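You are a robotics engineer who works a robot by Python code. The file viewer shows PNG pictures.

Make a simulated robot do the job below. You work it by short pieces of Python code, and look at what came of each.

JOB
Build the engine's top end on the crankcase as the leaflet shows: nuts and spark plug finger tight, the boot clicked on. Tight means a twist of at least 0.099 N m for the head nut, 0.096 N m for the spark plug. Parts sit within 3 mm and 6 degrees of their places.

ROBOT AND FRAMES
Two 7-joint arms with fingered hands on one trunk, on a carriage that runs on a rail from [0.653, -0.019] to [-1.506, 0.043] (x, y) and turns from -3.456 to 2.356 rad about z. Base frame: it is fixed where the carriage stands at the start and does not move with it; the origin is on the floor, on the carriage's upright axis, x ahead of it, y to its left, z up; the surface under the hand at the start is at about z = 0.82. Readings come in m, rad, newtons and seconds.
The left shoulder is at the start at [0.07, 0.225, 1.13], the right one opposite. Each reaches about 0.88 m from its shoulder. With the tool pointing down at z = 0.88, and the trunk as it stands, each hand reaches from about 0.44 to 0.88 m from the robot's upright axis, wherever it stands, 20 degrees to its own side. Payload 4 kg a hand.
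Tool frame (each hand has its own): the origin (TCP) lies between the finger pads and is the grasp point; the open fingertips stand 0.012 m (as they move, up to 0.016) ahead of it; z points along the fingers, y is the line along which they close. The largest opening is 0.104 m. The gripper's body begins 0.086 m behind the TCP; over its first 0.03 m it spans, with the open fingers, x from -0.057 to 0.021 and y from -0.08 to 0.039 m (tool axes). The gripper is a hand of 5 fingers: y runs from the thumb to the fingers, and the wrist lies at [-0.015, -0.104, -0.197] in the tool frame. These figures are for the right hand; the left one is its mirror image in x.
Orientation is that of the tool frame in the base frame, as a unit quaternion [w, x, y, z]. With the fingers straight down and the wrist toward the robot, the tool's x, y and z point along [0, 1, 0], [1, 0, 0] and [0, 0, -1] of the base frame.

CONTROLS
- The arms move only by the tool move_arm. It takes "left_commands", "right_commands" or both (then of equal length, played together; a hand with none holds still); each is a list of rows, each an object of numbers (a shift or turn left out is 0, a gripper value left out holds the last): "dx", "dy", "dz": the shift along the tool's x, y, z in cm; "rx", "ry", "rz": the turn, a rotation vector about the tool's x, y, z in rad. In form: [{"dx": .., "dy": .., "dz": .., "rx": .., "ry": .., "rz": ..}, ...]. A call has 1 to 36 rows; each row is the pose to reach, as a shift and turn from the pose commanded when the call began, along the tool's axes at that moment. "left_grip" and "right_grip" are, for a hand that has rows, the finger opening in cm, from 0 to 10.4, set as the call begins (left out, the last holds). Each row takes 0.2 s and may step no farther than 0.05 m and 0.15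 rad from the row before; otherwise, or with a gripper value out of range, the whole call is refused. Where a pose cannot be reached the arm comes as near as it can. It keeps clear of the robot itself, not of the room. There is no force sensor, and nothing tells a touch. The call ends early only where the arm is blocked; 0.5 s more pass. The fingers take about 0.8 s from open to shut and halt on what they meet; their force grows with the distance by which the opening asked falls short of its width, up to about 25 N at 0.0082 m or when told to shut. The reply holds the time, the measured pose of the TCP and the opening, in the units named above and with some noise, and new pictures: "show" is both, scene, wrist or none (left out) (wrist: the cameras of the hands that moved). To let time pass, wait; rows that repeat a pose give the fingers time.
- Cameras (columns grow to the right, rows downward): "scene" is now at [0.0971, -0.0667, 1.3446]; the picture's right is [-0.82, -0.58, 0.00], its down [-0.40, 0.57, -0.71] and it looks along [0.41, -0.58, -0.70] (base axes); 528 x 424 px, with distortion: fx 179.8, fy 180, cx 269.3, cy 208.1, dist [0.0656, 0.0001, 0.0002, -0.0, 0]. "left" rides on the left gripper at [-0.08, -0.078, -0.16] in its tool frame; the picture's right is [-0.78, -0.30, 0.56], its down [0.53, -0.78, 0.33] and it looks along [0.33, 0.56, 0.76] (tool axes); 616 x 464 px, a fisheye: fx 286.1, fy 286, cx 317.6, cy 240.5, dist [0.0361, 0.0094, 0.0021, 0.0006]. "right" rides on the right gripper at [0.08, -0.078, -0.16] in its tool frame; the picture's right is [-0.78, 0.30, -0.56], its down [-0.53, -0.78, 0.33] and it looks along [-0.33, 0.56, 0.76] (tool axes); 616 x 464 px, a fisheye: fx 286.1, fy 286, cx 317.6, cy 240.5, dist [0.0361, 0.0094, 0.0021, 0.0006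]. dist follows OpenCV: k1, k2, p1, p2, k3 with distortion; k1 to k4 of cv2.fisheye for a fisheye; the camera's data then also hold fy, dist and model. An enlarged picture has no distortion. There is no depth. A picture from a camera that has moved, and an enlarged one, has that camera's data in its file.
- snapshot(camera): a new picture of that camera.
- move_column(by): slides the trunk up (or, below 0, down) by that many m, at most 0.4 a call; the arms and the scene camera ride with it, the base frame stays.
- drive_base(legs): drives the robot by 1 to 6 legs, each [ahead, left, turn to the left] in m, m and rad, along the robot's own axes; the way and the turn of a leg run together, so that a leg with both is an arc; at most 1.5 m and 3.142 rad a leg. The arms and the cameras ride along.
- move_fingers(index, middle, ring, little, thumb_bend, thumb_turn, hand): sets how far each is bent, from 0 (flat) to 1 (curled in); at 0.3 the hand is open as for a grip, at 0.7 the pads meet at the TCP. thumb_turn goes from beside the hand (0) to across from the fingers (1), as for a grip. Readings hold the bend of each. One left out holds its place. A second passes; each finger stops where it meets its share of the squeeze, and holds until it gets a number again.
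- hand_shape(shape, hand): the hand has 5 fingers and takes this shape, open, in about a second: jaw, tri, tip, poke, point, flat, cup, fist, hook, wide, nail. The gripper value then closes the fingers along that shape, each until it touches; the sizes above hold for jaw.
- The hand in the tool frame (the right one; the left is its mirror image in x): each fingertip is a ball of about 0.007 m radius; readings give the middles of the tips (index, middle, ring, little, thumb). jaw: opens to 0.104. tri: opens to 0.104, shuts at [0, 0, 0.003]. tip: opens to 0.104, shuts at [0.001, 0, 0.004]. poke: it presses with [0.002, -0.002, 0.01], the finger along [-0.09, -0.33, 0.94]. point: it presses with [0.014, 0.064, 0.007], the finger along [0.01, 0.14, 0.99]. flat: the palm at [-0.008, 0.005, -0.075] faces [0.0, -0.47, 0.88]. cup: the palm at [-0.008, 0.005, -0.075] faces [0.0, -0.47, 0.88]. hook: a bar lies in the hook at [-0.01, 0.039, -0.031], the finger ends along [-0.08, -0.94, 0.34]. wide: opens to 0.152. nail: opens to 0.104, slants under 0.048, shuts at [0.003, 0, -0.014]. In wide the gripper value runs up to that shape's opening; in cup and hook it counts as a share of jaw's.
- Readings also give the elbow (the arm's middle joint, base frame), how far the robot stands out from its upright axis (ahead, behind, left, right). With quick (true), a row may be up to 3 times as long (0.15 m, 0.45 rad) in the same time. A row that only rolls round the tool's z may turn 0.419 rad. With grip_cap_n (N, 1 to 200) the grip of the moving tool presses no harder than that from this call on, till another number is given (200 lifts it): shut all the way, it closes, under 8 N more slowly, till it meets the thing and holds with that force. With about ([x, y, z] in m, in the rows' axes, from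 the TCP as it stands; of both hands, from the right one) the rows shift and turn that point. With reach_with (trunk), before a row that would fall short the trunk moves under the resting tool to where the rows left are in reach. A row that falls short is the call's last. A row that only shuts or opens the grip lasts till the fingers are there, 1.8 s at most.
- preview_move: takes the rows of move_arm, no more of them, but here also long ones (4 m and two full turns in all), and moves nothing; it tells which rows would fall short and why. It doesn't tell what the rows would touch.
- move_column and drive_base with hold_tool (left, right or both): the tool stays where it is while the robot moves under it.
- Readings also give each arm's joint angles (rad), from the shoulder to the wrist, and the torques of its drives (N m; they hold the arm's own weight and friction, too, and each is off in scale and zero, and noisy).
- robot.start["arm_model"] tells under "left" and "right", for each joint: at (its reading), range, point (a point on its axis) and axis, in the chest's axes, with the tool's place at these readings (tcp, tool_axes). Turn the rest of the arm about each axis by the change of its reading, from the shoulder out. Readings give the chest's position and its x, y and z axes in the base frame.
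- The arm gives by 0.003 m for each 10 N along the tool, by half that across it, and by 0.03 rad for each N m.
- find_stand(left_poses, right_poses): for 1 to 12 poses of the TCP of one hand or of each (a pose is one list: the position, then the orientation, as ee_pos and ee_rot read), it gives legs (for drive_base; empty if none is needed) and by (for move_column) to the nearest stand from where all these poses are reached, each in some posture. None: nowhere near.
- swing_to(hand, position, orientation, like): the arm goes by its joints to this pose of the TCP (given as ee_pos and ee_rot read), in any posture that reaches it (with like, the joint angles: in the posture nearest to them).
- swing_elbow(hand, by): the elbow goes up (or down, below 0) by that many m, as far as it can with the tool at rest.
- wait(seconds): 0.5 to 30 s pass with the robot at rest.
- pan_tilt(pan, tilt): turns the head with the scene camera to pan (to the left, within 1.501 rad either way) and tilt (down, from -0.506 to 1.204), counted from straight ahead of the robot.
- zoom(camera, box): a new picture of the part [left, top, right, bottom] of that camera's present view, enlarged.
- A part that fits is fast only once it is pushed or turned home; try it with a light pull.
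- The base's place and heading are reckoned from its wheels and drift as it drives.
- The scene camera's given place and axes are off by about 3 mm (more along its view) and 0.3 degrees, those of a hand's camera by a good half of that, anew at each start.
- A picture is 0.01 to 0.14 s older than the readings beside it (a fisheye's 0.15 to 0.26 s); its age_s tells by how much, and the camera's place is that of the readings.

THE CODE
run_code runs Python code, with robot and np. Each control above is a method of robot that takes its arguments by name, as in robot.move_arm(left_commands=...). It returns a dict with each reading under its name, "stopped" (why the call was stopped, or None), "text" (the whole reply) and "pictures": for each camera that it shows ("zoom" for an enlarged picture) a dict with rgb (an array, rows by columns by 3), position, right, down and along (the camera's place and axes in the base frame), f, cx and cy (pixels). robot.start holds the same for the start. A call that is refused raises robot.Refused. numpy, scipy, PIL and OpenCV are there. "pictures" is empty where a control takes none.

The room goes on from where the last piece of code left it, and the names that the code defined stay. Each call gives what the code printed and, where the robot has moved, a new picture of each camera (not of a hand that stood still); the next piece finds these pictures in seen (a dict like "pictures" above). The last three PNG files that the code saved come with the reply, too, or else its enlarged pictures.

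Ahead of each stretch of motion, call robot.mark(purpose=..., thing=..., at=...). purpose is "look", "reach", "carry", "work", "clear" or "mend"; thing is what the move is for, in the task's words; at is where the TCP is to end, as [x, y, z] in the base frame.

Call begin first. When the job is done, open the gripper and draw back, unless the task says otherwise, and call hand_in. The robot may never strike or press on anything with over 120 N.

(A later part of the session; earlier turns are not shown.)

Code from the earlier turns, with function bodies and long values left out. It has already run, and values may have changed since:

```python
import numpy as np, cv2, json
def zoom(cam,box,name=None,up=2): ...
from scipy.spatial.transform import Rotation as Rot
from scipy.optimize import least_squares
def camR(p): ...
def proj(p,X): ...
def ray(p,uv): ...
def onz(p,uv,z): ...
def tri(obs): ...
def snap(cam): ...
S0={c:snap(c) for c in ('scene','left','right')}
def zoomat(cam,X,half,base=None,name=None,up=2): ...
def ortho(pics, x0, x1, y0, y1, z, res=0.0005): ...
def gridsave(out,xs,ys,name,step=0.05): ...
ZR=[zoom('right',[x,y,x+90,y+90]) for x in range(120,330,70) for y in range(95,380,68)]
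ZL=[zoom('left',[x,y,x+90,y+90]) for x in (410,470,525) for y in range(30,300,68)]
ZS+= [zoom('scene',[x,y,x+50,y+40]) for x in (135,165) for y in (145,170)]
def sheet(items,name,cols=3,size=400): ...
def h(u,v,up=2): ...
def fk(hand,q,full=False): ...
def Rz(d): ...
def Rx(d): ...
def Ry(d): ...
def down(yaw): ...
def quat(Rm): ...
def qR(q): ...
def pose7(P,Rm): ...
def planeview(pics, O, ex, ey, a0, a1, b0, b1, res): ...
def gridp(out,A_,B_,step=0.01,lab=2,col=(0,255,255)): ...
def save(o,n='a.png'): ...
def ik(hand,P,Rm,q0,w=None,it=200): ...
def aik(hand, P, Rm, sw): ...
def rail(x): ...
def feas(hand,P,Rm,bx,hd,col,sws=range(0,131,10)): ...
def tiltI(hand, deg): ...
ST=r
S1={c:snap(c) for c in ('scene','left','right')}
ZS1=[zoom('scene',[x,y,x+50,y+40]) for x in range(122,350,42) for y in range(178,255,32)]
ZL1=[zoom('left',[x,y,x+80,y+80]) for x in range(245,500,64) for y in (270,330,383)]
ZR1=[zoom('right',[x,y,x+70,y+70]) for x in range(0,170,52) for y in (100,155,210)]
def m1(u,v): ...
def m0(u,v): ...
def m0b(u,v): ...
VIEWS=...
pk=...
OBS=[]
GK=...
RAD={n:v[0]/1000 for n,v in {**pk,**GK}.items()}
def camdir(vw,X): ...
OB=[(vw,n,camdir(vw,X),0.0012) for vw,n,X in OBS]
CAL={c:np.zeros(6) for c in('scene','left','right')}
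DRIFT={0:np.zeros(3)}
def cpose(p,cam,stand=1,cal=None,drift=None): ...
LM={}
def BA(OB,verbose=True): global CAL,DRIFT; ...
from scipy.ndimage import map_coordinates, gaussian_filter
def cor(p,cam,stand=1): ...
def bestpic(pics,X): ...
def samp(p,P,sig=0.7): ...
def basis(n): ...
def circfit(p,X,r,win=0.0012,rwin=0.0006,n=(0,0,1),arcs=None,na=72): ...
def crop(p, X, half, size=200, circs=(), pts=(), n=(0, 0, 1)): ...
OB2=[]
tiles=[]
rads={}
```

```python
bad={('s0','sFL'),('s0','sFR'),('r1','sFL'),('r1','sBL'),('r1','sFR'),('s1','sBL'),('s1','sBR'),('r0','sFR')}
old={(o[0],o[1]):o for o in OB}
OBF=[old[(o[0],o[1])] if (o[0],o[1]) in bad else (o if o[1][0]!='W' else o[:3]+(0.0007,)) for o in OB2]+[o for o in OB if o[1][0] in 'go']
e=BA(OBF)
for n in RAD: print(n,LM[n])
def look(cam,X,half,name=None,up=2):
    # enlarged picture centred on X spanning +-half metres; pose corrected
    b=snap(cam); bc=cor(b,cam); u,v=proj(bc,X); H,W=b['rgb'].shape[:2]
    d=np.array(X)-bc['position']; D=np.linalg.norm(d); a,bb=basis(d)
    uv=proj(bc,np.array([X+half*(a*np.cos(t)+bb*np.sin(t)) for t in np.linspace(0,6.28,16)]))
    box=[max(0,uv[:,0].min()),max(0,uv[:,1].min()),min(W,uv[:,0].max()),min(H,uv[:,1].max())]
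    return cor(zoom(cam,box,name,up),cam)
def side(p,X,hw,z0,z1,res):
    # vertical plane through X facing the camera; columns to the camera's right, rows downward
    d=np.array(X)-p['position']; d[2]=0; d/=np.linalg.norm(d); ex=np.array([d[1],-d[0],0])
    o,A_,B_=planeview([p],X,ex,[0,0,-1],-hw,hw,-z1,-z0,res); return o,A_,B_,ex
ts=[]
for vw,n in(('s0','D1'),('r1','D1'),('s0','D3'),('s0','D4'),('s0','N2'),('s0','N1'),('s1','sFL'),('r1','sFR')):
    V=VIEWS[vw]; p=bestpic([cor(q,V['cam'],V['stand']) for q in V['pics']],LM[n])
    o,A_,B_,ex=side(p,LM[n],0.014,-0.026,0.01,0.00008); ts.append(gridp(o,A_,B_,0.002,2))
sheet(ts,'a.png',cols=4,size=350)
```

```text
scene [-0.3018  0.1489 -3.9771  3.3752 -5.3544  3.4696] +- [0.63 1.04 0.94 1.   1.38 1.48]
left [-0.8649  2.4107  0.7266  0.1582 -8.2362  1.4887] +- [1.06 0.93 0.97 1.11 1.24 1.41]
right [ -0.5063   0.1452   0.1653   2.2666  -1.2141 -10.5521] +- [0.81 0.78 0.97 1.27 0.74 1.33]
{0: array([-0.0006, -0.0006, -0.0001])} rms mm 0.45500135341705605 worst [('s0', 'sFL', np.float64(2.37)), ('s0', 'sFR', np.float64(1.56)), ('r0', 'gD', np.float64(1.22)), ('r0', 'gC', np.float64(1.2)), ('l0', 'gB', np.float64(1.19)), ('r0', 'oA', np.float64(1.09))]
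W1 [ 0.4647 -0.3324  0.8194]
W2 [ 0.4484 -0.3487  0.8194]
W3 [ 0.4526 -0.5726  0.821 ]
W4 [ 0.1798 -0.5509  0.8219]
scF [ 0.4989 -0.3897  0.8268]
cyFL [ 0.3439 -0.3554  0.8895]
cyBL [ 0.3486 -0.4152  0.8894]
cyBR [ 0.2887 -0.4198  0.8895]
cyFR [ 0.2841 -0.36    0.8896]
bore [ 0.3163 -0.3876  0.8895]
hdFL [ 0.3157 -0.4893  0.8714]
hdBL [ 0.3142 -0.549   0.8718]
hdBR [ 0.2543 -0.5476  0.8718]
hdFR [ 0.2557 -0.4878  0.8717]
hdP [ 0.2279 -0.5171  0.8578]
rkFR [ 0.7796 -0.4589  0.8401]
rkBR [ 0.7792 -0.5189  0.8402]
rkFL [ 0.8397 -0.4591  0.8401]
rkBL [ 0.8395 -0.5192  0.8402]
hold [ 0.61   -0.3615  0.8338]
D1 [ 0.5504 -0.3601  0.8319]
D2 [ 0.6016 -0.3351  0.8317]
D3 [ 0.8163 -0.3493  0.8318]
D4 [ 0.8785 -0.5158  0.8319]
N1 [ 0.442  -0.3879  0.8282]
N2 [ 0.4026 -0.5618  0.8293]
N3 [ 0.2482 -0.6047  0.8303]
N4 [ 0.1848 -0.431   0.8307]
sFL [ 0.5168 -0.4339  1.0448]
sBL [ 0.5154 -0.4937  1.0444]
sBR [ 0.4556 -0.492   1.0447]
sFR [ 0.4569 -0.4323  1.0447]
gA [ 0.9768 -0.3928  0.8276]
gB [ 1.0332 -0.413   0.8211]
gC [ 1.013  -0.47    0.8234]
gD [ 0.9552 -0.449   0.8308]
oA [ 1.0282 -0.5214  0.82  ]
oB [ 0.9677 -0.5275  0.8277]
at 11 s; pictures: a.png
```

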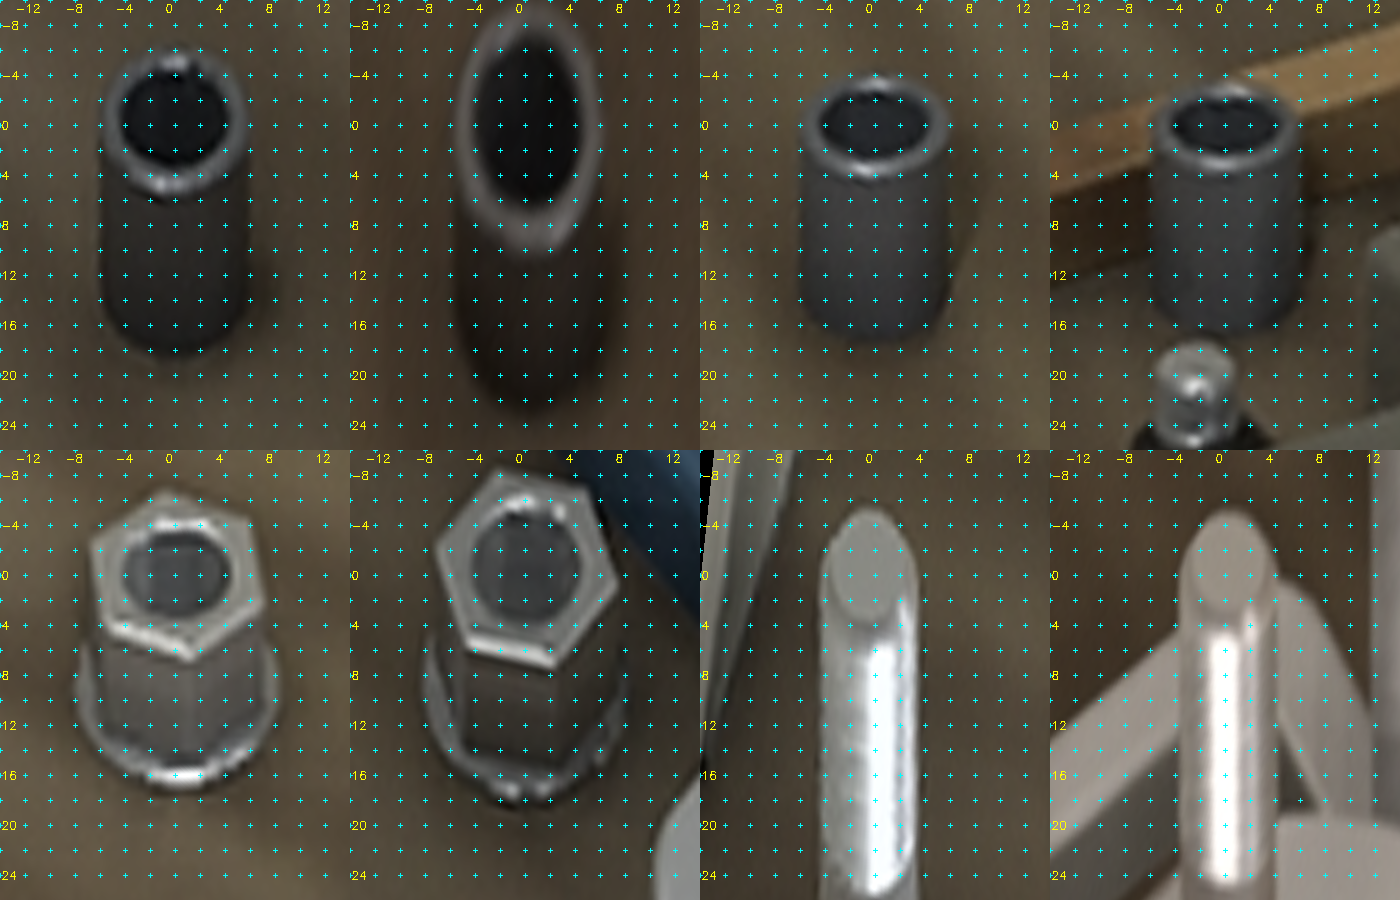

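```python
for st,S in((robot.start,S0),(ST,S1)):
    for hd in('left','right'):
        T=qR(st[hd+'_ee_rot']); P=np.array(st[hd+'_ee_pos']); p=S[hd]
        print(hd,T.T@(p['position']-P),T.T@p['right'],T.T@p['along'])
def BA(OB,verbose=True,vp=(0.0003,0.0007),fs=0.004,fix=None,known=True):
    global CAL,DRIFT,VC,FS
    names=sorted({o[1] for o in OB}); cams=('scene','left','right'); stands=sorted(DRIFT); vws=sorted({o[0] for o in OB})
    for n in names:
        if n not in LM:
            A=np.zeros((3,3)); b=np.zeros(3)
            for vw,nn,d,s in OB:
                if nn==n:
                    V=VIEWS[vw]; o,Rw=cpose(V['pics'][0],V['cam'],V['stand']); dd=Rw@d; M=np.eye(3)-np.outer(dd,dd); A+=M; b+=M@o
            LM[n]=np.linalg.lstsq(A,b,rcond=None)[0]
    x0=np.r_[np.concatenate([CAL[c] for c in cams]),np.concatenate([DRIFT[s] for s in stands]),np.zeros(3),np.zeros(6*len(vws)),np.concatenate([LM[n] for n in names])]
    k0=18+3*len(stands); k1=k0+3; k=k1+6*len(vws)
    vi=np.array([vws.index(o[0]) for o in OB]); ni=np.array([names.index(o[1]) for o in OB]); D=np.array([o[2] for o in OB]); SG=np.array([o[3] for o in OB])
    ci=np.array([cams.index(VIEWS[o[0]]['cam']) for o in OB])
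    pri=np.array([.003]*3+[.005]*3+([.0017]*3+[.003]*3)*2)
    def un(x): return {c:x[6*i:6*i+6] for i,c in enumerate(cams)},{s:x[18+3*i:21+3*i] for i,s in enumerate(stands)},x[k:].reshape(-1,3)
    base=[cpose(VIEWS[v]['pics'][0],'z',None,{'z':np.zeros(6)},{-1:0}) for v in vws]; O0=np.array([b[0] for b in base]); RR0=np.array([b[1] for b in base])
    vc=np.array([cams.index(VIEWS[v]['cam']) for v in vws]); vs=np.array([stands.index(VIEWS[v]['stand']) if VIEWS[v]['stand'] in stands else len(stands) for v in vws])
    def res(x,raw=False):
        X=x[k:].reshape(-1,3); c6=x[:18].reshape(3,6)[vc]+x[k1:k].reshape(-1,6); dr=np.r_[x[18:k0],0,0,0].reshape(-1,3)[vs]
        O=O0+np.einsum('nij,nj->ni',RR0,c6[:,:3]); RR=RR0@Rot.from_rotvec(c6[:,3:]).as_matrix()
        Q=Rot.from_rotvec(np.c_[np.zeros((len(vws),2)),dr[:,2]]).as_matrix(); c0=np.array([.5,-.45,0])
        O=np.einsum('nij,nj->ni',Q,O-c0)+c0+np.c_[dr[:,:2],np.zeros(len(vws))]; RR=Q@RR
        c=np.einsum('nji,nj->ni',RR[vi],X[ni]-O[vi]); c[:,:2]*=(1+x[k0:k1][ci])[:,None]; dist=np.linalg.norm(c,axis=1); e=c/dist[:,None]-D
        if raw: return np.linalg.norm(e,axis=1)*dist
        return np.r_[(e/SG[:,None]).ravel(),x[:18]/pri,x[18:k0]/0.02,x[k0:k1]/fs,(x[k1:k].reshape(-1,6)/np.repeat(vp,3)).ravel()]
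    s=least_squares(res,x0,loss='soft_l1',f_scale=2.0,x_scale=0.001)
    CAL,DRIFT,X=un(s.x); LM.update(dict(zip(names,X))); e=res(s.x,True)*1000; FS=s.x[k0:k1]; VC=dict(zip(vws,s.x[k1:k].reshape(-1,6)))
    sd=np.sqrt(np.diag(np.linalg.pinv(s.jac.T@s.jac)))
    if verbose:
        for i,c in enumerate(cams): print(c,CAL[c]*1000,'+-',np.round(sd[6*i:6*i+6]*1000,2))
        print('fs',FS,'cost',s.cost); print({v:np.round(a*1000,2).tolist() for v,a in VC.items()})
        print(DRIFT,'median mm',np.median(e),'worst',[(OB[i][0],OB[i][1],round(float(e[i]),2)) for i in np.argsort(-e)[:6]])
    return e
e=BA(OBF,vp=(1e-6,1e-6),fs=1e-6); e=BA(OBF,vp=(1e-6,1e-6),fs=0.01); e=BA(OBF,vp=(0.0005,0.001),fs=1e-6)
for n in RAD: print(n,LM[n],end=' ')
```

```text
left [-0.079  -0.0769 -0.1609] [-0.7774 -0.2947  0.5556] [0.3322 0.5576 0.7607]
right [ 0.0799 -0.0776 -0.1609] [-0.7767  0.2951 -0.5564] [-0.334   0.556   0.7611]
left [-0.0802 -0.0793 -0.1596] [-0.7753 -0.2969  0.5574] [0.334  0.5565 0.7608]
right [ 0.0809 -0.0773 -0.162 ] [-0.7771  0.2958 -0.5555] [-0.3326  0.556   0.7617]
scene [-0.3018  0.1489 -3.977   3.3753 -5.3542  3.4699] +- [0.63 1.04 0.94 1.   1.38 1.48]
left [-0.865   2.4106  0.7266  0.1583 -8.2359  1.4888] +- [1.06 0.93 0.97 1.11 1.24 1.41]
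right [ -0.5063   0.1453   0.1653   2.2665  -1.214  -10.5517] +- [0.81 0.78 0.97 1.27 0.74 1.33]
fs [-0.  0.  0.] cost 105.88656108005821
{'l0': [0.0, 0.0, -0.0, -0.0, 0.0, 0.0], 'l1': [-0.0, -0.0, 0.0, 0.0, -0.0, -0.0], 'r0': [0.0, -0.0, 0.0, 0.0, 0.0, 0.0], 'r1': [-0.0, 0.0, -0.0, -0.0, -0.0, -0.0], 's0': [0.0, 0.0, 0.0, -0.0, 0.0, -0.0], 's1': [-0.0, -0.0, -0.0, 0.0, -0.0, 0.0]}
{0: array([-0.0006, -0.0006, -0.0001])} median mm 0.2814666320658301 worst [('s0', 'sFL', 2.37), ('s0', 'sFR', 1.56), ('r0', 'gD', 1.22), ('r0', 'gC', 1.2), ('l0', 'gB', 1.19), ('r0', 'oA', 1.09)]
scene [ 0.5724 -0.1924 -2.7608  1.6296 -7.0357  2.6754] +- [0.69 1.12 2.01 1.04 1.44 1.5 ]
left [-0.2174  3.314  -2.268  -1.39   -8.6986  0.5846] +- [1.08 0.99 1.2  1.15 1.25 1.43]
right [ -1.5439   0.1328   0.9725   2.3269  -1.7211 -11.3948] +- [0.89 0.79 1.14 1.27 0.76 1.35]
fs [ 0.0001  0.0077 -0.    ] cost 87.94154896580258
{'l0': [0.0, 0.0, -0.0, -0.0, 0.0, 0.0], 'l1': [-0.0, -0.0, 0.0, 0.0, -0.0, -0.0], 'r0': [0.0, -0.0, 0.0, 0.0, 0.0, 0.0], 'r1': [-0.0, 0.0, -0.0, -0.0, -0.0, -0.0], 's0': [-0.0, 0.0, 0.0, -0.0, 0.0, -0.0], 's1': [0.0, -0.0, -0.0, 0.0, -0.0, 0.0]}
{0: array([ 0.0001, -0.0009, -0.0005])} median mm 0.24630563598449043 worst [('s0', 'sFL', 3.01), ('s0', 'sFR', 1.78), ('r0', 'gD', 0.97), ('s1', 'sBR', 0.96), ('s1', 'sBL', 0.93), ('s1', 'sFR', 0.92)]
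scene [-0.4916  0.7903 -2.7504  4.7525 -1.9268  8.6478] +- [0.97 1.21 1.12 1.47 1.73 1.87]
left [-1.5531  0.5747  0.6949  0.8266 -2.997   3.9783] +- [1.24 1.15 1.12 1.42 1.59 1.77]
right [-0.061   1.7593  0.1443 -0.1524  0.2746 -4.1793] +- [0.98 1.11 1.11 1.49 1.12 1.76]
fs [-0. -0.  0.] cost 27.331616678999193
{'l0': [0.11, 0.37, -0.27, -0.3, 0.56, 0.36], 'l1': [-0.24, -0.31, 0.34, 0.4, -0.93, 0.02], 'r0': [0.12, -0.22, 0.25, 0.55, -0.02, 0.28], 'r1': [-0.13, 0.37, -0.23, -0.57, 0.05, -0.7], 's0': [-0.13, 0.01, 0.04, -0.22, -0.17, 0.09], 's1': [0.11, 0.01, -0.11, 0.4, 0.09, 0.17]}
{0: array([-0.0012,  0.0001,  0.0001])} median mm 0.10745884888050734 worst [('s0', 'sFL', 2.43), ('s0', 'sFR', 1.48), ('s0', 'gC', 0.73), ('s1', 'sBR', 0.73), ('r0', 'gD', 0.6), ('s1', 'oA', 0.49)]
W1 [ 0.4628 -0.3335  0.8209] W2 [ 0.4465 -0.3497  0.8209] W3 [ 0.45   -0.5737  0.8209] W4 [ 0.1774 -0.5507  0.8209] scF [ 0.4967 -0.3909  0.8281] cyFL [ 0.3427 -0.3559  0.8891] cyBL [ 0.347  -0.4159  0.8889] cyBR [ 0.2872 -0.4201  0.8889] cyFR [ 0.2829 -0.3602  0.8891] bore [ 0.315  -0.3881  0.889 ] hdFL [ 0.3137 -0.4898  0.8708] hdBL [ 0.3119 -0.5496  0.8711] hdBR [ 0.2519 -0.548   0.8709] hdFR [ 0.2537 -0.4879  0.8709] hdP [ 0.2258 -0.5171  0.8569] rkFR [ 0.7765 -0.4615  0.8414] rkBR [ 0.7759 -0.5215  0.8415] rkFL [ 0.8365 -0.4619  0.8415] rkBL [ 0.836  -0.5219  0.8415] hold [ 0.6078 -0.3634  0.8351] D1 [ 0.5483 -0.3616  0.8332] D2 [ 0.5995 -0.3369  0.8331] D3 [ 0.8135 -0.3522  0.8334] D4 [ 0.8748 -0.5187  0.8334] N1 [ 0.44   -0.3887  0.8294] N2 [ 0.4002 -0.5627  0.8291] N3 [ 0.2456 -0.6049  0.8293] N4 [ 0.1831 -0.4308  0.8294] sFL [ 0.5153 -0.4356  1.0443] sBL [ 0.514  -0.4956  1.0438] sBR [ 0.4542 -0.4938  1.0435] sFR [ 0.4554 -0.4338  1.0441] gA [ 0.973  -0.3963  0.8295] gB [ 1.0288 -0.4167  0.8231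] gC [ 1.0087 -0.4735  0.8253] gD [ 0.9513 -0.4523  0.8325] oA [ 1.0234 -0.5248  0.8219] oB [ 0.9634 -0.5307  0.8294]
at 11 s; pictures: none, as the robot has not moved
```

```python
def orth(Rw):
    U,_,Vt=np.linalg.svd(Rw); return U@Vt
class View:
    def __init__(s,cam,pics=None,stand=1,vc=None):
        s.cam=cam; s.live=pics is None; s.raws=pics or []; s.base=snap(cam) if s.live else pics[0]
        s.o,s.R=cpose(s.base,cam,stand)
        if vc is not None: s.o=s.o+s.R@vc[:3]; s.R=s.R@Rot.from_rotvec(vc[3:]).as_matrix()
        s.o0,s.R0=s.o.copy(),s.R.copy(); s.obs=[]
    def w(s,p):
        q={k:v for k,v in p.items() if not k.startswith('_')}; q.update(position=s.o,right=s.R[:,0],down=s.R[:,1],along=s.R[:,2],raw=p,cam=s.cam); return q
    def pics(s): return [s.w(p) for p in s.raws]
    def sees(s,X,m=6):
        b=s.w(s.base); u,v=proj(b,X); H,W=b['rgb'].shape[:2]; return m<u<W-m and m<v<H-m and (X-s.o)@s.R[:,2]>0.02
    def look(s,X,half=0.02,name=None,up=2,new=False):
        X=np.array(X,float)
        if not s.live: return bestpic(s.pics(),X)
        d=X-s.o; a,bb=basis(d); ring=np.array([X+half*(a*np.cos(t)+bb*np.sin(t)) for t in np.linspace(0,6.28,16)])
        b=s.w(s.base); H,W=b['rgb'].shape[:2]; uv=proj(b,ring); c=(uv.min(0)+uv.max(0))/2; hw=np.maximum((uv.max(0)-uv.min(0))/2,9)
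        box=[max(0,c[0]-hw[0]),max(0,c[1]-hw[1]),min(W,c[0]+hw[0]),min(H,c[1]+hw[1])]
        p=zoom(s.cam,box,name,up); s.raws.append(p); return s.w(p)
    def top(s,X,half,res=None,grid=0.01,lab=2):
        p=[s.look(X,half*1.3)] if s.live else s.pics(); res=res or half/250
        o,A_,B_=planeview(p,X,[-1,0,0],[0,1,0],-half,half,-half,half,res)
        return gridp(o,A_,B_,grid,lab) if grid else o
OV={k:View(V['cam'],V['pics'],V['stand'],VC[k]) for k,V in VIEWS.items()}
def frame(a,b):
    d=np.array(a)-np.array(b); return np.degrees(np.arctan2(d[1],d[0]))
def sq(pre):
    P=np.array([LM[pre+k] for k in('FL','BL','BR','FR')]); c=P.mean(0); ex=(P[0]+P[1]-P[2]-P[3]); ey=(P[0]+P[3]-P[1]-P[2]); v=ex[:2]+np.array([ey[1],-ey[0]])
    return c,np.degrees(np.arctan2(v[1],v[0]))
for pre in('s','cy','hd','rk'): print(pre,sq(pre))
def partview(vw,c,ang,z,hx=0.08,hy=0.07,res=0.00025):
    # part axes: +a toward the chain side (robot's left), +b toward the robot; shown with columns = -a
    Q=Rz(ang); pics=vw.pics() if isinstance(vw,View) else vw
    o,A_,B_=planeview(pics,[c[0],c[1],z],-Q[:,0],Q[:,1],-hx,hx,-hy,hy,res); return gridp(o,A_,B_,0.01,2)
c,a=sq('cy'); t=[partview(OV['l1'],c,a,0.889),partview(OV['s1'],c,a,0.889)]
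c,a=sq('hd'); t+=[partview(OV['l1'],c,a,0.85),partview(OV['s1'],c,a,0.85)]
sheet(t,'a.png',2,640)
c,a=sq('s'); t=[partview(OV['l1'],c,a,0.879),partview(OV['s1'],c,a,0.879),partview(OV['s0'],c,a,0.879),partview(OV['r0'],c,a,0.879)]
sheet(t,'b.png',2,640)
```

```text
s (array([ 0.4847, -0.4647,  1.044 ]), np.float64(-1.4772362702653599))
cy (array([ 0.3149, -0.388 ,  0.889 ]), np.float64(4.099562620131977))
hd (array([ 0.2828, -0.5188,  0.8709]), np.float64(-1.7000395824828647))
rk (array([ 0.8062, -0.4917,  0.8415]), np.float64(-0.47150034477807484))
at 11 s; pictures: a.png, b.png
```

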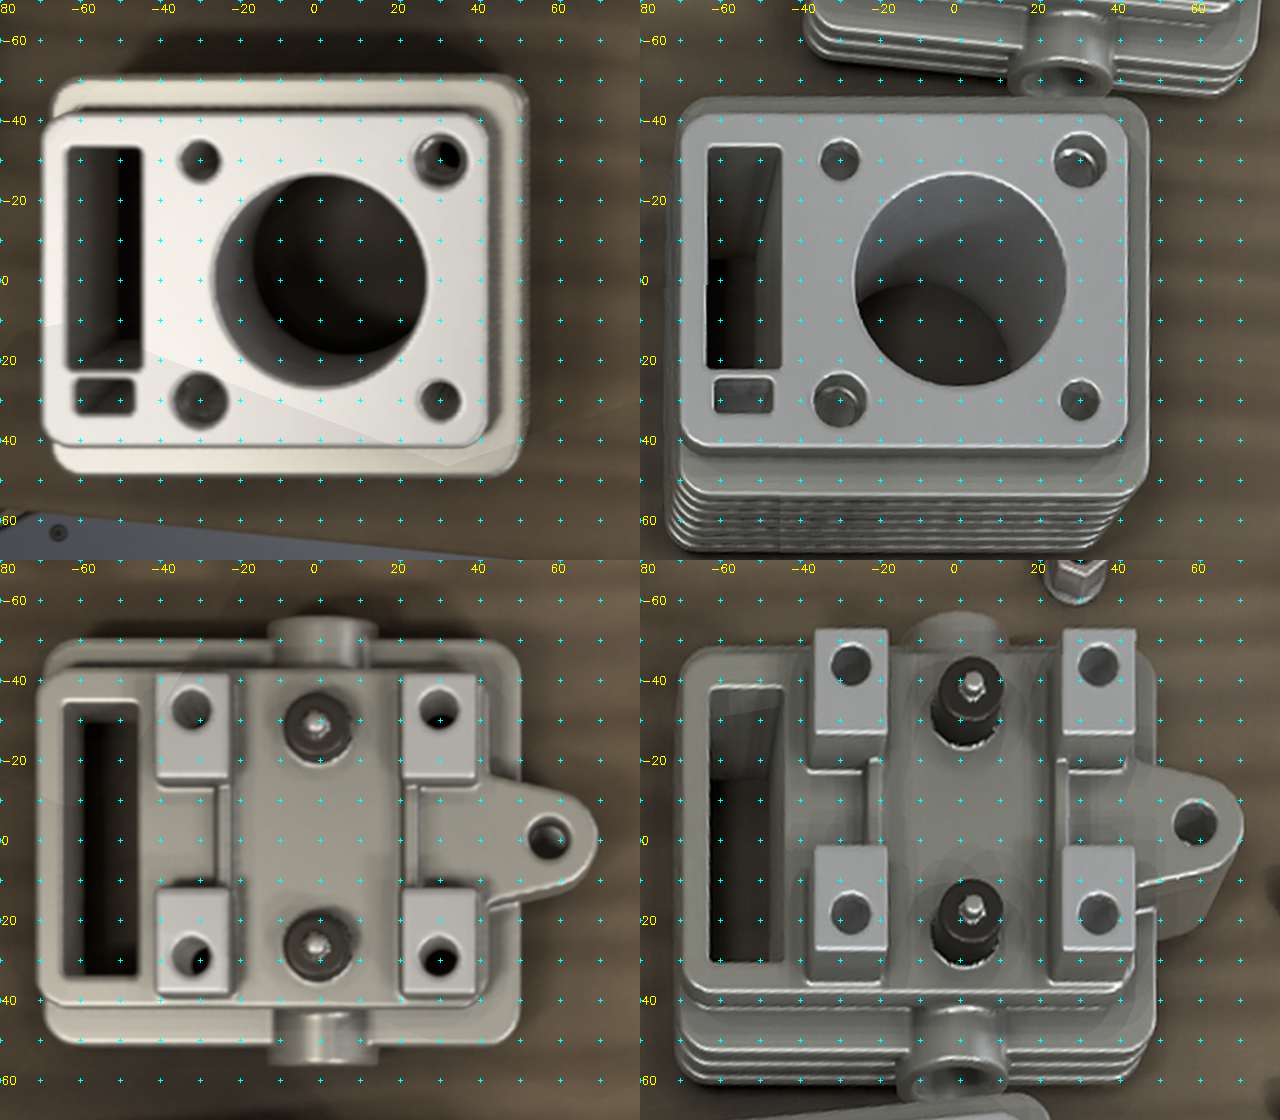

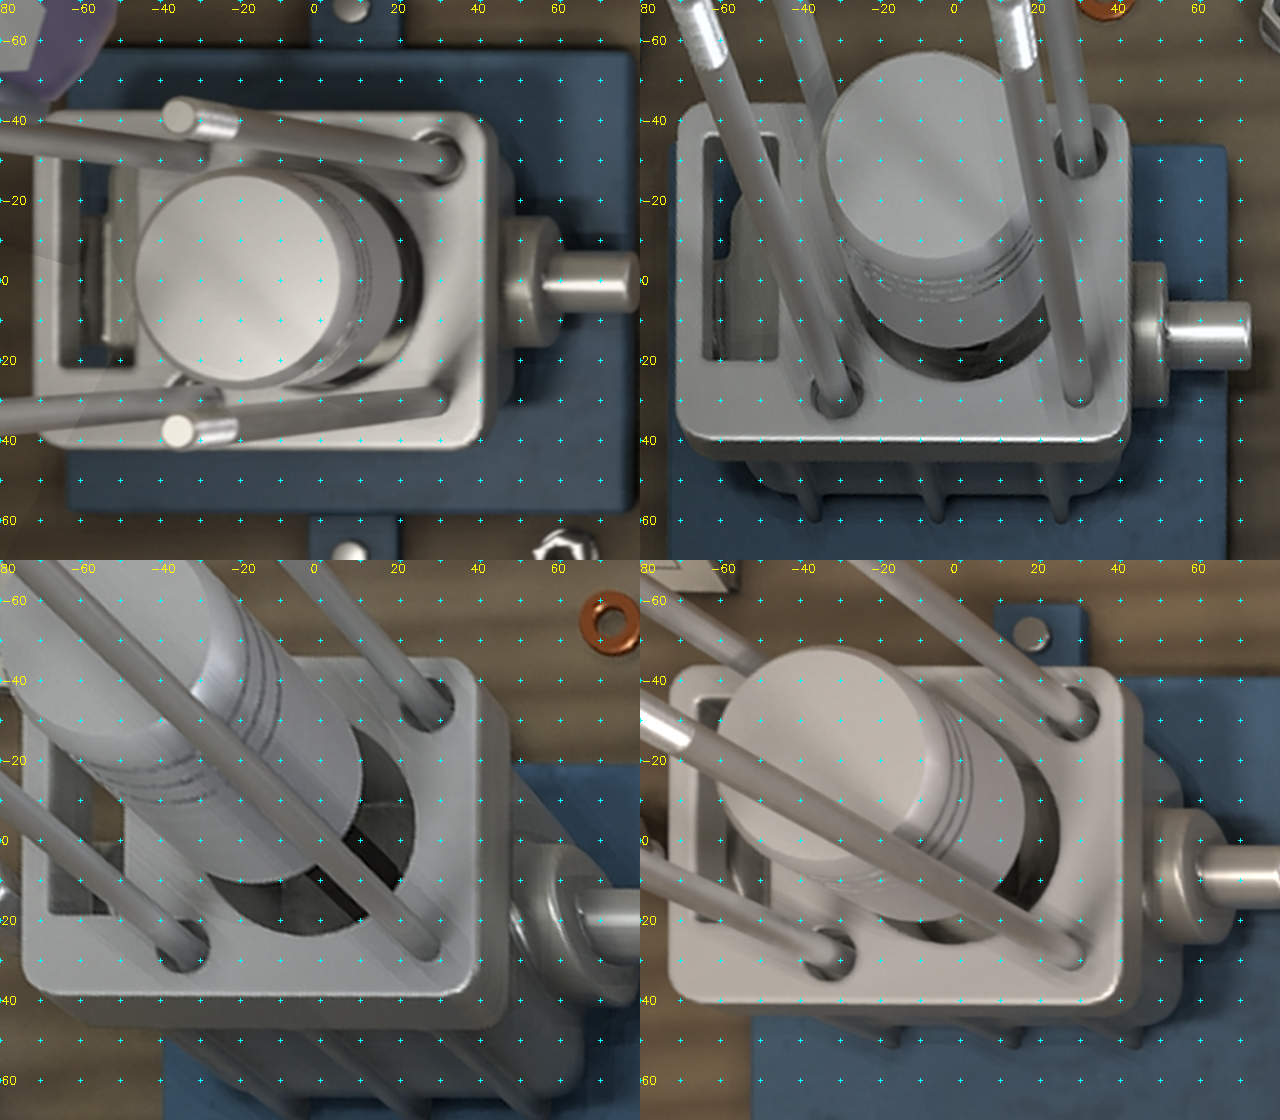

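```python
from scipy.spatial.transform import Slerp
ZT=0.819
CMD={'left':(np.array([0.3159,-0.5331,1.4204]),down(-92.27)),'right':(np.array([0.0298,-0.2724,1.4382]),down(-92.29))}
def meas(hd,st=None):
    st=st or ST; return np.array(st[hd+'_ee_pos']),qR(st[hd+'_ee_rot'])
def dense(start,wps,blend=0.03):
    # wps: (P,R) or (P,R,blend radius); returns a dense smooth pose list
    K=[start]+[(np.array(w[0],float),w[1]) for w in wps]; bl=[0]+[(w[2] if len(w)>2 else blend) for w in wps]
    def lerp(a,b,t): return (a[0]+(b[0]-a[0])*t, a[1]@Rot.from_rotvec(Rot.from_matrix(a[1].T@b[1]).as_rotvec()*t).as_matrix())
    def ln(a,b): return max(np.linalg.norm(a[0]-b[0]),0.15*Rot.from_matrix(a[1].T@b[1]).magnitude(),1e-6)
    out=[K[0]]; cur=K[0]
    for i in range(1,len(K)):
        if i<len(K)-1:
            fa=min(.5 if i>1 else .9,bl[i]/ln(K[i-1],K[i])); fb=min(.5 if i<len(K)-2 else .9,bl[i]/ln(K[i],K[i+1]))
            a=lerp(K[i],K[i-1],fa); b=lerp(K[i],K[i+1],fb)
            out+=[lerp(cur,a,t) for t in np.linspace(0,1,25)[1:]]
            out+=[lerp(lerp(a,K[i],t),lerp(K[i],b,t),t) for t in np.linspace(0,1,15)[1:]]; cur=b
        else: out+=[lerp(cur,K[i],t) for t in np.linspace(0,1,25)[1:]]
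    return out,lerp
def plan(hd,wps,v=0.04,w=0.13,v0=None,v1=None,n=None,blend=0.03,start=None,acc=0.012):
    D,lerp=dense(start or CMD[hd],wps,blend)
    dp=np.array([np.linalg.norm(a[0]-b[0]) for a,b in zip(D,D[1:])]); da=np.array([Rot.from_matrix(a[1].T@b[1]).magnitude() for a,b in zip(D,D[1:])])
    ds=np.maximum(np.maximum(dp,da*v/w),1e-9); s=np.r_[0,np.cumsum(ds)]; sm=(s[1:]+s[:-1])/2
    v0=v0 or min(v,0.012); v1=v1 or min(v,0.006)
    vel=np.minimum(v,np.minimum(np.sqrt(v0**2+2*acc*sm),np.sqrt(v1**2+2*acc*0.6*(s[-1]-sm))))
    t=np.r_[0,np.cumsum(ds/vel)]; N=max(1,int(np.ceil(t[-1]-1e-6))); N=max(N,n or 0); out=[]
    for k in range(1,N+1):
        x=np.interp(t[-1]*k/N,t,np.arange(len(t))); i=min(int(x),len(D)-2); out.append(lerp(D[i],D[i+1],x-i))
    return out
def rows(hd,poses):
    P0,T0=CMD[hd]; out=[]
    for P,T in poses:
        d=T0.T@(P-P0)*100; r=Rot.from_matrix(T0.T@T).as_rotvec()
        out.append(dict(zip(('dx','dy','dz','rx','ry','rz'),[round(float(a),5) for a in (*d,*r)])))
    return out
def rep(hd):
    P,T=meas(hd); c=CMD[hd]
    print(hd,'at',P,'err mm',np.round((P-c[0])*1000,1),'rot mrad',np.round(Rot.from_matrix(T@c[1].T).as_rotvec()*1000,1),'gap',ST[hd+'_finger_gap'],'q',ST[hd+'_joint angles'],'elbow',ST[hd+'_elbow'],'chest z',ST['chest position'][2])
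def preview(left=None,right=None):
    kw={hd+'_commands':rows(hd,ps[:36]) for hd,ps in(('left',left),('right',right)) if ps}
    r=robot.preview_move(**kw); return r['text']
def run(left=None,right=None,lg=None,rg=None,cap=None,quiet=False,**extra):
    global ST
    PS={hd:list(ps) for hd,ps in(('left',left),('right',right)) if ps}; N=max(len(p) for p in PS.values())
    for p in PS.values(): p+=[p[-1]]*(N-len(p))
    for i in range(0,N,36):
        kw={hd+'_commands':rows(hd,ps[i:i+36]) for hd,ps in PS.items()}
        if i==0:
            if lg is not None: kw['left_grip']=float(lg)
            if rg is not None: kw['right_grip']=float(rg)
            if cap is not None: kw['grip_cap_n']=float(cap)
        ST=robot.move_arm(**kw,**extra)
        for hd,ps in PS.items(): CMD[hd]=ps[i:i+36][-1]
        if ST['stopped']:
            print('STOPPED',ST['stopped']); print(ST['text']); break
    if not quiet:
        print('t',ST['t'])
        for hd in PS: rep(hd)
        for l in ST['text'].split('\n'):
            if not l.startswith(('t:','left_','right_','trunk travel','robot x','stands out','chest','head pan')): print('  >',l)
    return not ST['stopped']
def mark(p,thing,at): robot.mark(purpose=p,thing=thing,at=[round(float(a),4) for a in at])
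mark('reach','dowel',LM['D1'])
ST=robot.hand_shape(shape='tri',hand='left'); print(ST['left_fingertips'],ST['left_bend'],ST['left_finger_gap'])
```

```text
[[-0.0072, 0.0579, 0.0027], [0.0092, 0.0588, 0.0043], [0.0248, -0.0072, -0.0528], [0.0356, -0.0095, -0.0563], [0.0003, -0.0591, 0.0018]] [0.31, 0.3, 0.94, 0.92, 0.3, 0.97] 0.102
at 12 s; pictures: scene
```

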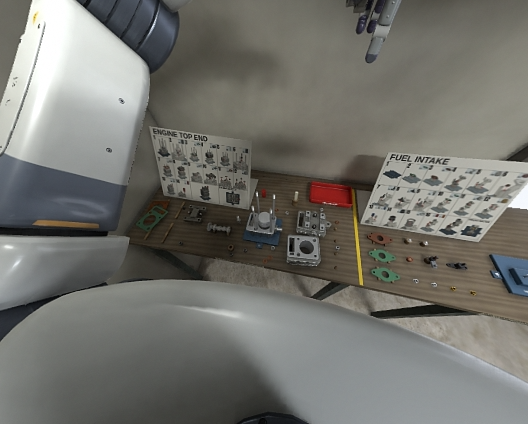

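```python
EC,EA=sq('s'); EC=EC[:2]; EQ=Rz(EA)
def eng(a,b,z): return np.r_[EC,0]+EQ@np.array([a,b,0])+np.array([0,0,z])
STUD={'FL':(0.03,0.03),'BL':(0.03,-0.03),'BR':(-0.03,-0.03),'FR':(-0.03,0.03)}
ZSTUD=1.0438; ZDECK=0.8825
def box(c,ang,a0,a1,b0,b1,z0,z1):
    Q=Rz(ang); return ('box',np.r_[c[:2],0]+Q@np.array([(a0+a1)/2,(b0+b1)/2,(z0+z1)/2]),Q,np.array([a1-a0,b1-b0,z1-z0])/2)
def cyl(c,r,z0,z1): return ('cyl',np.array(c[:2]),r,z0,z1)
OBJ={'table':box([0.5,-0.55],-1.6,-2,0.54,-0.3,0.24,0.7,ZT),'wall':box([1.07,-0.45],-1.6,0,1,-2,2,0,3),'backwall':box([0.5,-0.84],-1.6,-2,2,-1,0,0,3),
'base':box(EC,EA,-0.067,0.087,-0.062,0.062,ZT,0.83),'case':box(EC,EA,-0.042,0.07,-0.042,0.042,ZT,ZDECK),'crank':box(EC,EA,-0.075,0,-0.016,0.016,0.835,0.868),'piston':cyl(EC,0.0255,ZDECK,0.934),
'cylinder':box(sq('cy')[0],sq('cy')[1],-0.051,0.07,-0.051,0.051,ZT,0.889),'head':box(sq('hd')[0],sq('hd')[1],-0.051,0.07,-0.051,0.051,ZT,0.847),'headtop':box(sq('hd')[0],sq('hd')[1],-0.069,0.07,-0.042,0.042,ZT,0.871),'headport':box(sq('hd')[0],sq('hd')[1],-0.014,0.014,-0.057,0.057,ZT,0.85),
'holder':cyl(LM['hold'],0.012,ZT,0.835),'plug':cyl([0.603,-0.484],0.009,ZT,0.875),'cam':box([0.68,-0.44],-1.6,-0.052,0.048,-0.022,0.022,ZT,0.862),'rocker':box(sq('rk')[0],sq('rk')[1],-0.04,0.04,-0.04,0.04,ZT,0.848),
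'guidehold':cyl([0.368,-0.62],0.013,ZT,0.86),'guide':cyl([0.368,-0.62],0.008,ZT,0.915),'boot':cyl([0.52,-0.643],0.009,ZT,0.862),'tray':box([0.21,-0.7],-1.6,-0.095,0.095,-0.06,0.06,ZT,0.85),
'bat1':box([0.888,-0.39],-1.6,-0.004,0.004,-0.046,0.046,ZT,0.827),'bat2':box([0.885,-0.506],-1.6,-0.004,0.004,-0.046,0.046,ZT,0.827),'bat3':box([0.96,-0.45],-1.6,-0.004,0.004,-0.104,0.104,ZT,0.827)}
for k,(a,b) in STUD.items(): OBJ['stud'+k]=cyl(eng(a,b,0),0.004,ZDECK,ZSTUD)
for n in('D1','D2','D3','D4'): OBJ[n]=cyl(LM[n],0.006,ZT,0.833)
for n in('N1','N2','N3','N4'): OBJ[n]=cyl(LM[n],0.008,ZT,0.829)
for i,y in enumerate((-0.351,-0.406,-0.462,-0.517)): OBJ['peg%d'%i]=cyl([0.192-i*0.0016,y],0.006,ZT,0.835)
Ql=Rz(-1.6)@Rx(36); OBJ['leaflet']=('box',np.array([0.79,-0.566,ZT])+Ql@np.array([0,0,0.152]),Ql,np.array([0.215,0.003,0.152]))
OBJ['leaflet2']=('box',np.array([-0.2,-0.545,ZT])+Ql@np.array([0,0,0.152]),Ql,np.array([0.29,0.003,0.152]))
def sdf(o,P):
    if o[0]=='box':
        q=abs((P-o[1])@o[2])-o[3]; return np.linalg.norm(np.maximum(q,0),axis=-1)+np.minimum(q.max(-1),0)
    q=np.stack([np.linalg.norm(P[...,:2]-o[1],axis=-1)-o[2],abs(P[...,2]-(o[3]+o[4])/2)-(o[4]-o[3])/2],-1)
    return np.linalg.norm(np.maximum(q,0),axis=-1)+np.minimum(q.max(-1),0)
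def handtips(shape,gap):
    g=gap/2+0.007
    if shape=='tri': return np.array([[.007,g,.003],[-.009,g,.004],[-.025,-.007,-.053],[-.036,-.0095,-.056],[0,-g,.003]])
    if shape=='jaw': return np.array([[.006,g,.004],[-.011,g,.004],[-.028,g,0],[-.043,g,-.016],[0,-g,.003]])
    if shape=='wide':
        dz=-max(0,gap-0.104)*0.35; return np.array([[.006,g,.003+dz],[-.011,g,.004+dz],[-.028,g,dz],[-.043,g-.002,-.019+dz],[0,-g,.002+dz]])
    if shape in('tip','nail'): return np.array([[.001,g,.003],[-.011,-.005,-.05],[-.025,-.007,-.053],[-.036,-.0095,-.056],[0,-g,.003]])
def handmodel(hd,tips):
    # right-hand coordinates, mirrored for the left; returns centres, radii, names
    S=[]
    def cap(a,b,r0,r1,n,name): S.extend((np.array(a)+(np.array(b)-np.array(a))*t,r0+(r1-r0)*t,name) for t in np.linspace(0,1,n))
    M=np.array([[.010,.031,-.076],[-.010,.032,-.077],[-.028,.027,-.079],[-.046,.019,-.083]]); Ls=[.082,.086,.083,.072]
    for i in range(4):
        t=np.array(tips[i]); d=t-M[i]; D=np.linalg.norm(d); hh=np.sqrt(max((Ls[i]/2)**2-(D/2)**2,0.005**2)); n=np.array([0,d[2],-d[1]]); n/=np.linalg.norm(n)
        if hh>0.02: hh*=0.9
        pip=(M[i]+t)/2+n*hh; cap(M[i],pip,.010,.009,7,'f%d'%i); cap(pip,t,.009,.007,8,'f%d'%i)
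    c=np.array([.005,-.024,-.09]); t=np.array(tips[4]); mcp=c+(t-c)*.45+np.array([0,-.004,0]); cap(c,mcp,.016,.013,6,'thumb'); cap(mcp,t,.011,.007,9,'thumb')
    for x in(.008,-.009,-.026,-.043): cap([x,.025,-.082],[x*.6-.006,-.05,-.118],.014,.022,7,'palm')
    cap([-.015,-.062,-.14],[-.015,-.104,-.197],.038,.05,5,'wrist'); cap([.03,-.078,-.16],[.08,-.078,-.165],.018,.026,4,'camera')
    C=np.array([s[0] for s in S]); 
    if hd=='left': C=C*[-1,1,1]
    return C,np.array([s[1] for s in S]),[s[2] for s in S]
def clear(hd,poses,shape,gap,skip=(),top=4,tips=None,sub=3):
    C,Rr,nm=handmodel(hd,handtips(shape,gap) if tips is None else tips); out=[]
    PP=np.array([P+C@T.T for P,T in poses])
    if len(PP)>1: PP=np.concatenate([PP[:-1]+(PP[1:]-PP[:-1])*t for t in np.arange(sub)/sub]+[PP[-1:]])
    for k,o in OBJ.items():
        if k in skip: continue
        d=sdf(o,PP)-Rr; i=np.unravel_index(d.argmin(),d.shape); out.append((round(float(d[i])*1000,1),k,nm[i[1]]))
    return sorted(out)[:top]
def chest():
    return np.array(ST['chest position']),orth(np.array(ST['chest axes']).T)
def armcheck(hd,pose,sws=range(0,131,15)):
    C,Rc=chest(); out=[]
    for sw in sws:
        sol=aik(hd,Rc.T@(pose[0]-C),Rc.T@pose[1],sw)
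        if sol: q,m,E,W=max(sol,key=lambda a:a[1]); out.append((sw,round(float(m),2)))
    return out
gD=np.r_[LM['D1'][:2],ZT+0.0105+0.0035]
for yaw in(-60,-90,-110,-130,-150): print(yaw,clear('left',[(gD,down(yaw))],'tri',0.03,skip=('D1',)),armcheck('left',(gD,down(yaw))))
for k in('FL','BR'):
  for yaw in(-120,-150,-165,-180): print(k,yaw,clear('left',[(eng(*STUD[k],ZSTUD-0.045),down(yaw))],'tri',0.02),armcheck('left',(eng(*STUD[k],ZSTUD+0.02),down(yaw))))
```

```text
-60 [(3.0, 'table', 'f1'), (11.9, 'base', 'f0'), (18.4, 'case', 'f0'), (22.6, 'holder', 'f1')] [(0, 0.41), (15, 0.41), (30, 0.39), (45, 0.33), (60, 0.29), (75, 0.29), (90, 0.33), (105, 0.21), (120, 0.01)]
-90 [(3.0, 'table', 'f1'), (11.1, 'base', 'f1'), (13.6, 'case', 'f1'), (32.6, 'studFL', 'f0')] [(0, 0.36), (15, 0.36), (30, 0.36), (45, 0.36), (60, 0.36), (75, 0.36), (90, 0.36), (105, 0.28), (120, 0.04)]
-110 [(3.0, 'table', 'f1'), (9.6, 'base', 'f1'), (12.3, 'case', 'f1'), (30.6, 'D2', 'thumb')] [(0, 0.36), (15, 0.36), (30, 0.36), (45, 0.36), (60, 0.36), (75, 0.36), (90, 0.36), (105, 0.36), (120, 0.11)]
-130 [(3.0, 'table', 'f1'), (11.1, 'base', 'f1'), (11.9, 'case', 'f3'), (24.3, 'D2', 'thumb')] [(0, 0.38), (15, 0.4), (30, 0.4), (45, 0.4), (60, 0.4), (75, 0.4), (90, 0.4), (105, 0.4), (120, 0.2)]
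-150 [(3.0, 'table', 'f1'), (6.6, 'case', 'f3'), (15.3, 'base', 'f1'), (21.1, 'D2', 'thumb')] [(0, 0.36), (15, 0.47), (30, 0.47), (45, 0.47), (60, 0.47), (75, 0.47), (90, 0.47), (105, 0.47), (120, 0.26)]
FL -120 [(6.0, 'studFL', 'thumb'), (10.4, 'studBL', 'f2'), (30.7, 'studFR', 'f0'), (38.5, 'studBR', 'f0')] [(0, 0.04), (15, 0.1), (30, 0.1), (45, 0.1), (60, 0.1), (75, 0.1), (90, 0.1), (105, 0.1), (120, 0.1)]
FL -150 [(1.4, 'studBL', 'f3'), (6.0, 'studFL', 'thumb'), (16.4, 'studFR', 'f0'), (34.0, 'studBR', 'f1')] [(0, -0.07), (15, 0.09), (30, 0.23), (45, 0.23), (60, 0.23), (75, 0.23), (90, 0.23), (105, 0.23), (120, 0.12)]
FL -165 [(5.6, 'studBL', 'f3'), (6.0, 'studFL', 'thumb'), (13.7, 'studFR', 'f0'), (34.3, 'studBR', 'f2')] [(0, -0.15), (15, 0.03), (30, 0.24), (45, 0.32), (60, 0.32), (75, 0.32), (90, 0.32), (105, 0.32), (120, 0.12)]
FL -180 [(6.0, 'studFL', 'thumb'), (11.8, 'studBL', 'f3'), (12.8, 'studFR', 'f1'), (29.5, 'studBR', 'f3')] [(0, -0.24), (15, -0.05), (30, 0.17), (45, 0.39), (60, 0.42), (75, 0.42), (90, 0.42), (105, 0.42), (120, 0.15)]
BR -120 [(6.0, 'studBR', 'thumb'), (17.1, 'studBL', 'f3'), (21.2, 'studFR', 'thumb'), (45.6, 'studFL', 'thumb')] [(0, 0.14), (15, 0.19), (30, 0.28), (45, 0.34), (60, 0.34), (75, 0.34), (90, 0.34), (105, 0.34), (120, 0.3)]
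BR -150 [(6.0, 'studBR', 'thumb'), (26.2, 'studBL', 'thumb'), (32.0, 'studFR', 'thumb'), (43.2, 'studFL', 'thumb')] [(0, 0.06), (15, 0.19), (30, 0.35), (45, 0.46), (60, 0.46), (75, 0.46), (90, 0.46), (105, 0.46), (120, 0.28)]
BR -165 [(6.0, 'studBR', 'thumb'), (21.3, 'studBL', 'thumb'), (38.4, 'studFR', 'thumb'), (45.5, 'studFL', 'thumb')] [(0, -0.02), (15, 0.14), (30, 0.32), (45, 0.52), (60, 0.55), (75, 0.55), (90, 0.55), (105, 0.55), (120, 0.28)]
BR -180 [(6.0, 'studBR', 'thumb'), (18.5, 'studBL', 'thumb'), (44.9, 'studFR', 'thumb'), (49.8, 'studFL', 'thumb')] [(0, -0.1), (15, 0.06), (30, 0.25), (45, 0.46), (60, 0.66), (75, 0.66), (90, 0.66), (105, 0.61), (120, 0.3)]
at 12 s; pictures: none, as the robot has not moved
```

```python
for yaw in(-165,-175,-185,-195): print(yaw,clear('left',[(gD,down(yaw))],'tri',0.028,skip=('D1',)),armcheck('left',(gD,down(yaw))))
hov=gD+[0.004,0.006,0.05]
pl=plan('left',[([0.57,-0.385,1.17],down(-172),0.12),([0.565,-0.35,0.98],down(-175),0.05),(hov,down(-175))],v=0.045)
print(len(pl),clear('left',pl,'tri',0.06)); print([max(a[1] for a in armcheck('left',p)) for p in pl]); print(preview(left=pl))
```

```text
-165 [(3.0, 'table', 'f1'), (7.8, 'case', 'f3'), (14.6, 'studFL', 'palm'), (20.0, 'holder', 'thumb')] [(0, 0.36), (15, 0.53), (30, 0.54), (45, 0.54), (60, 0.54), (75, 0.54), (90, 0.54), (105, 0.54), (120, 0.28)]
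-175 [(3.0, 'table', 'f1'), (10.4, 'case', 'f3'), (13.1, 'studFL', 'palm'), (18.7, 'holder', 'thumb')] [(0, 0.27), (15, 0.42), (30, 0.58), (45, 0.58), (60, 0.58), (75, 0.58), (90, 0.58), (105, 0.58), (120, 0.29)]
-185 [(3.0, 'table', 'f1'), (14.0, 'case', 'f3'), (15.5, 'studFL', 'palm'), (18.3, 'holder', 'thumb')] [(0, 0.18), (15, 0.32), (30, 0.5), (45, 0.63), (60, 0.63), (75, 0.63), (90, 0.63), (105, 0.63), (120, 0.29)]
-195 [(3.0, 'table', 'f1'), (18.8, 'case', 'f3'), (19.0, 'holder', 'thumb'), (19.4, 'studFL', 'palm')] [(0, 0.08), (15, 0.23), (30, 0.4), (45, 0.59), (60, 0.68), (75, 0.68), (90, 0.68), (105, 0.68), (120, 0.29)]
20 [(20.2, 'studFL', 'palm'), (39.0, 'holder', 'thumb'), (41.7, 'D2', 'thumb'), (46.2, 'D1', 'f1')]
[0.55, 0.61, 0.59, 0.63, 0.51, 0.42, 0.34, 0.28, 0.23, 0.2, 0.17, 0.16, 0.15, 0.17, 0.2, 0.26, 0.32, 0.37, 0.41, 0.43]
every row is in reach
left fingertips at the last pose, as now bent (base frame): [[0.493, -0.352, 0.881], [0.494, -0.369, 0.879], [0.561, -0.379, 0.936], [0.564, -0.39, 0.939], [0.611, -0.35, 0.882]]
at 12 s; pictures: scene
```

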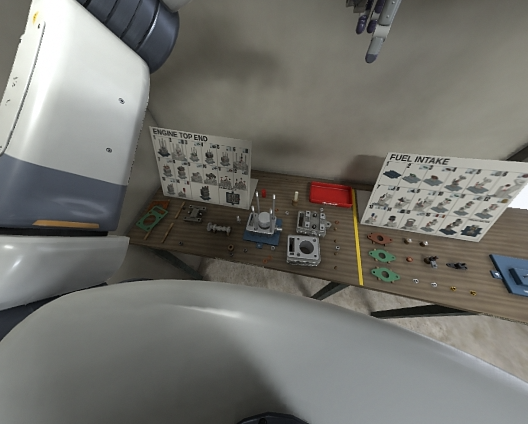

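```python
hov=gD+[0.002,0.004,0.04]
pl=plan('left',[([0.575,-0.385,1.17],down(-180),0.12),([0.568,-0.35,0.98],down(-185),0.05),(hov,down(-185))],v=0.045)
print(len(pl),clear('left',pl,'tri',0.04))
mark('reach','dowel',gD)
run(left=pl,lg=3.0); print(ST['left_fingertips'],ST['left_bend'])
```

```text
21 [(19.7, 'studFL', 'palm'), (32.8, 'holder', 'thumb'), (34.1, 'D1', 'f1'), (38.3, 'D2', 'thumb')]
t 16.8
left at [ 0.5492 -0.3561  0.8709] err mm [-1.1  1.5 -2.1] rot mrad [ 4.1 -4.4  3.8] gap 0.031 q [0.59, 1.047, -1.272, 1.998, 1.417, -0.789, -0.911] elbow [0.9031, -0.208, 1.1788] chest z 1.331
  > left joints allow a turn about the tool's z of: [3.665, -3.142]
[[-0.0095, 0.0213, 0.0046], [0.0078, 0.0221, 0.004], [0.0252, -0.0075, -0.0548], [0.0366, -0.0079, -0.0625], [0.0, -0.0234, 0.0035]] [0.59, 0.58, 0.95, 0.96, 0.58, 1.0]
at 17 s; pictures: scene, left
```

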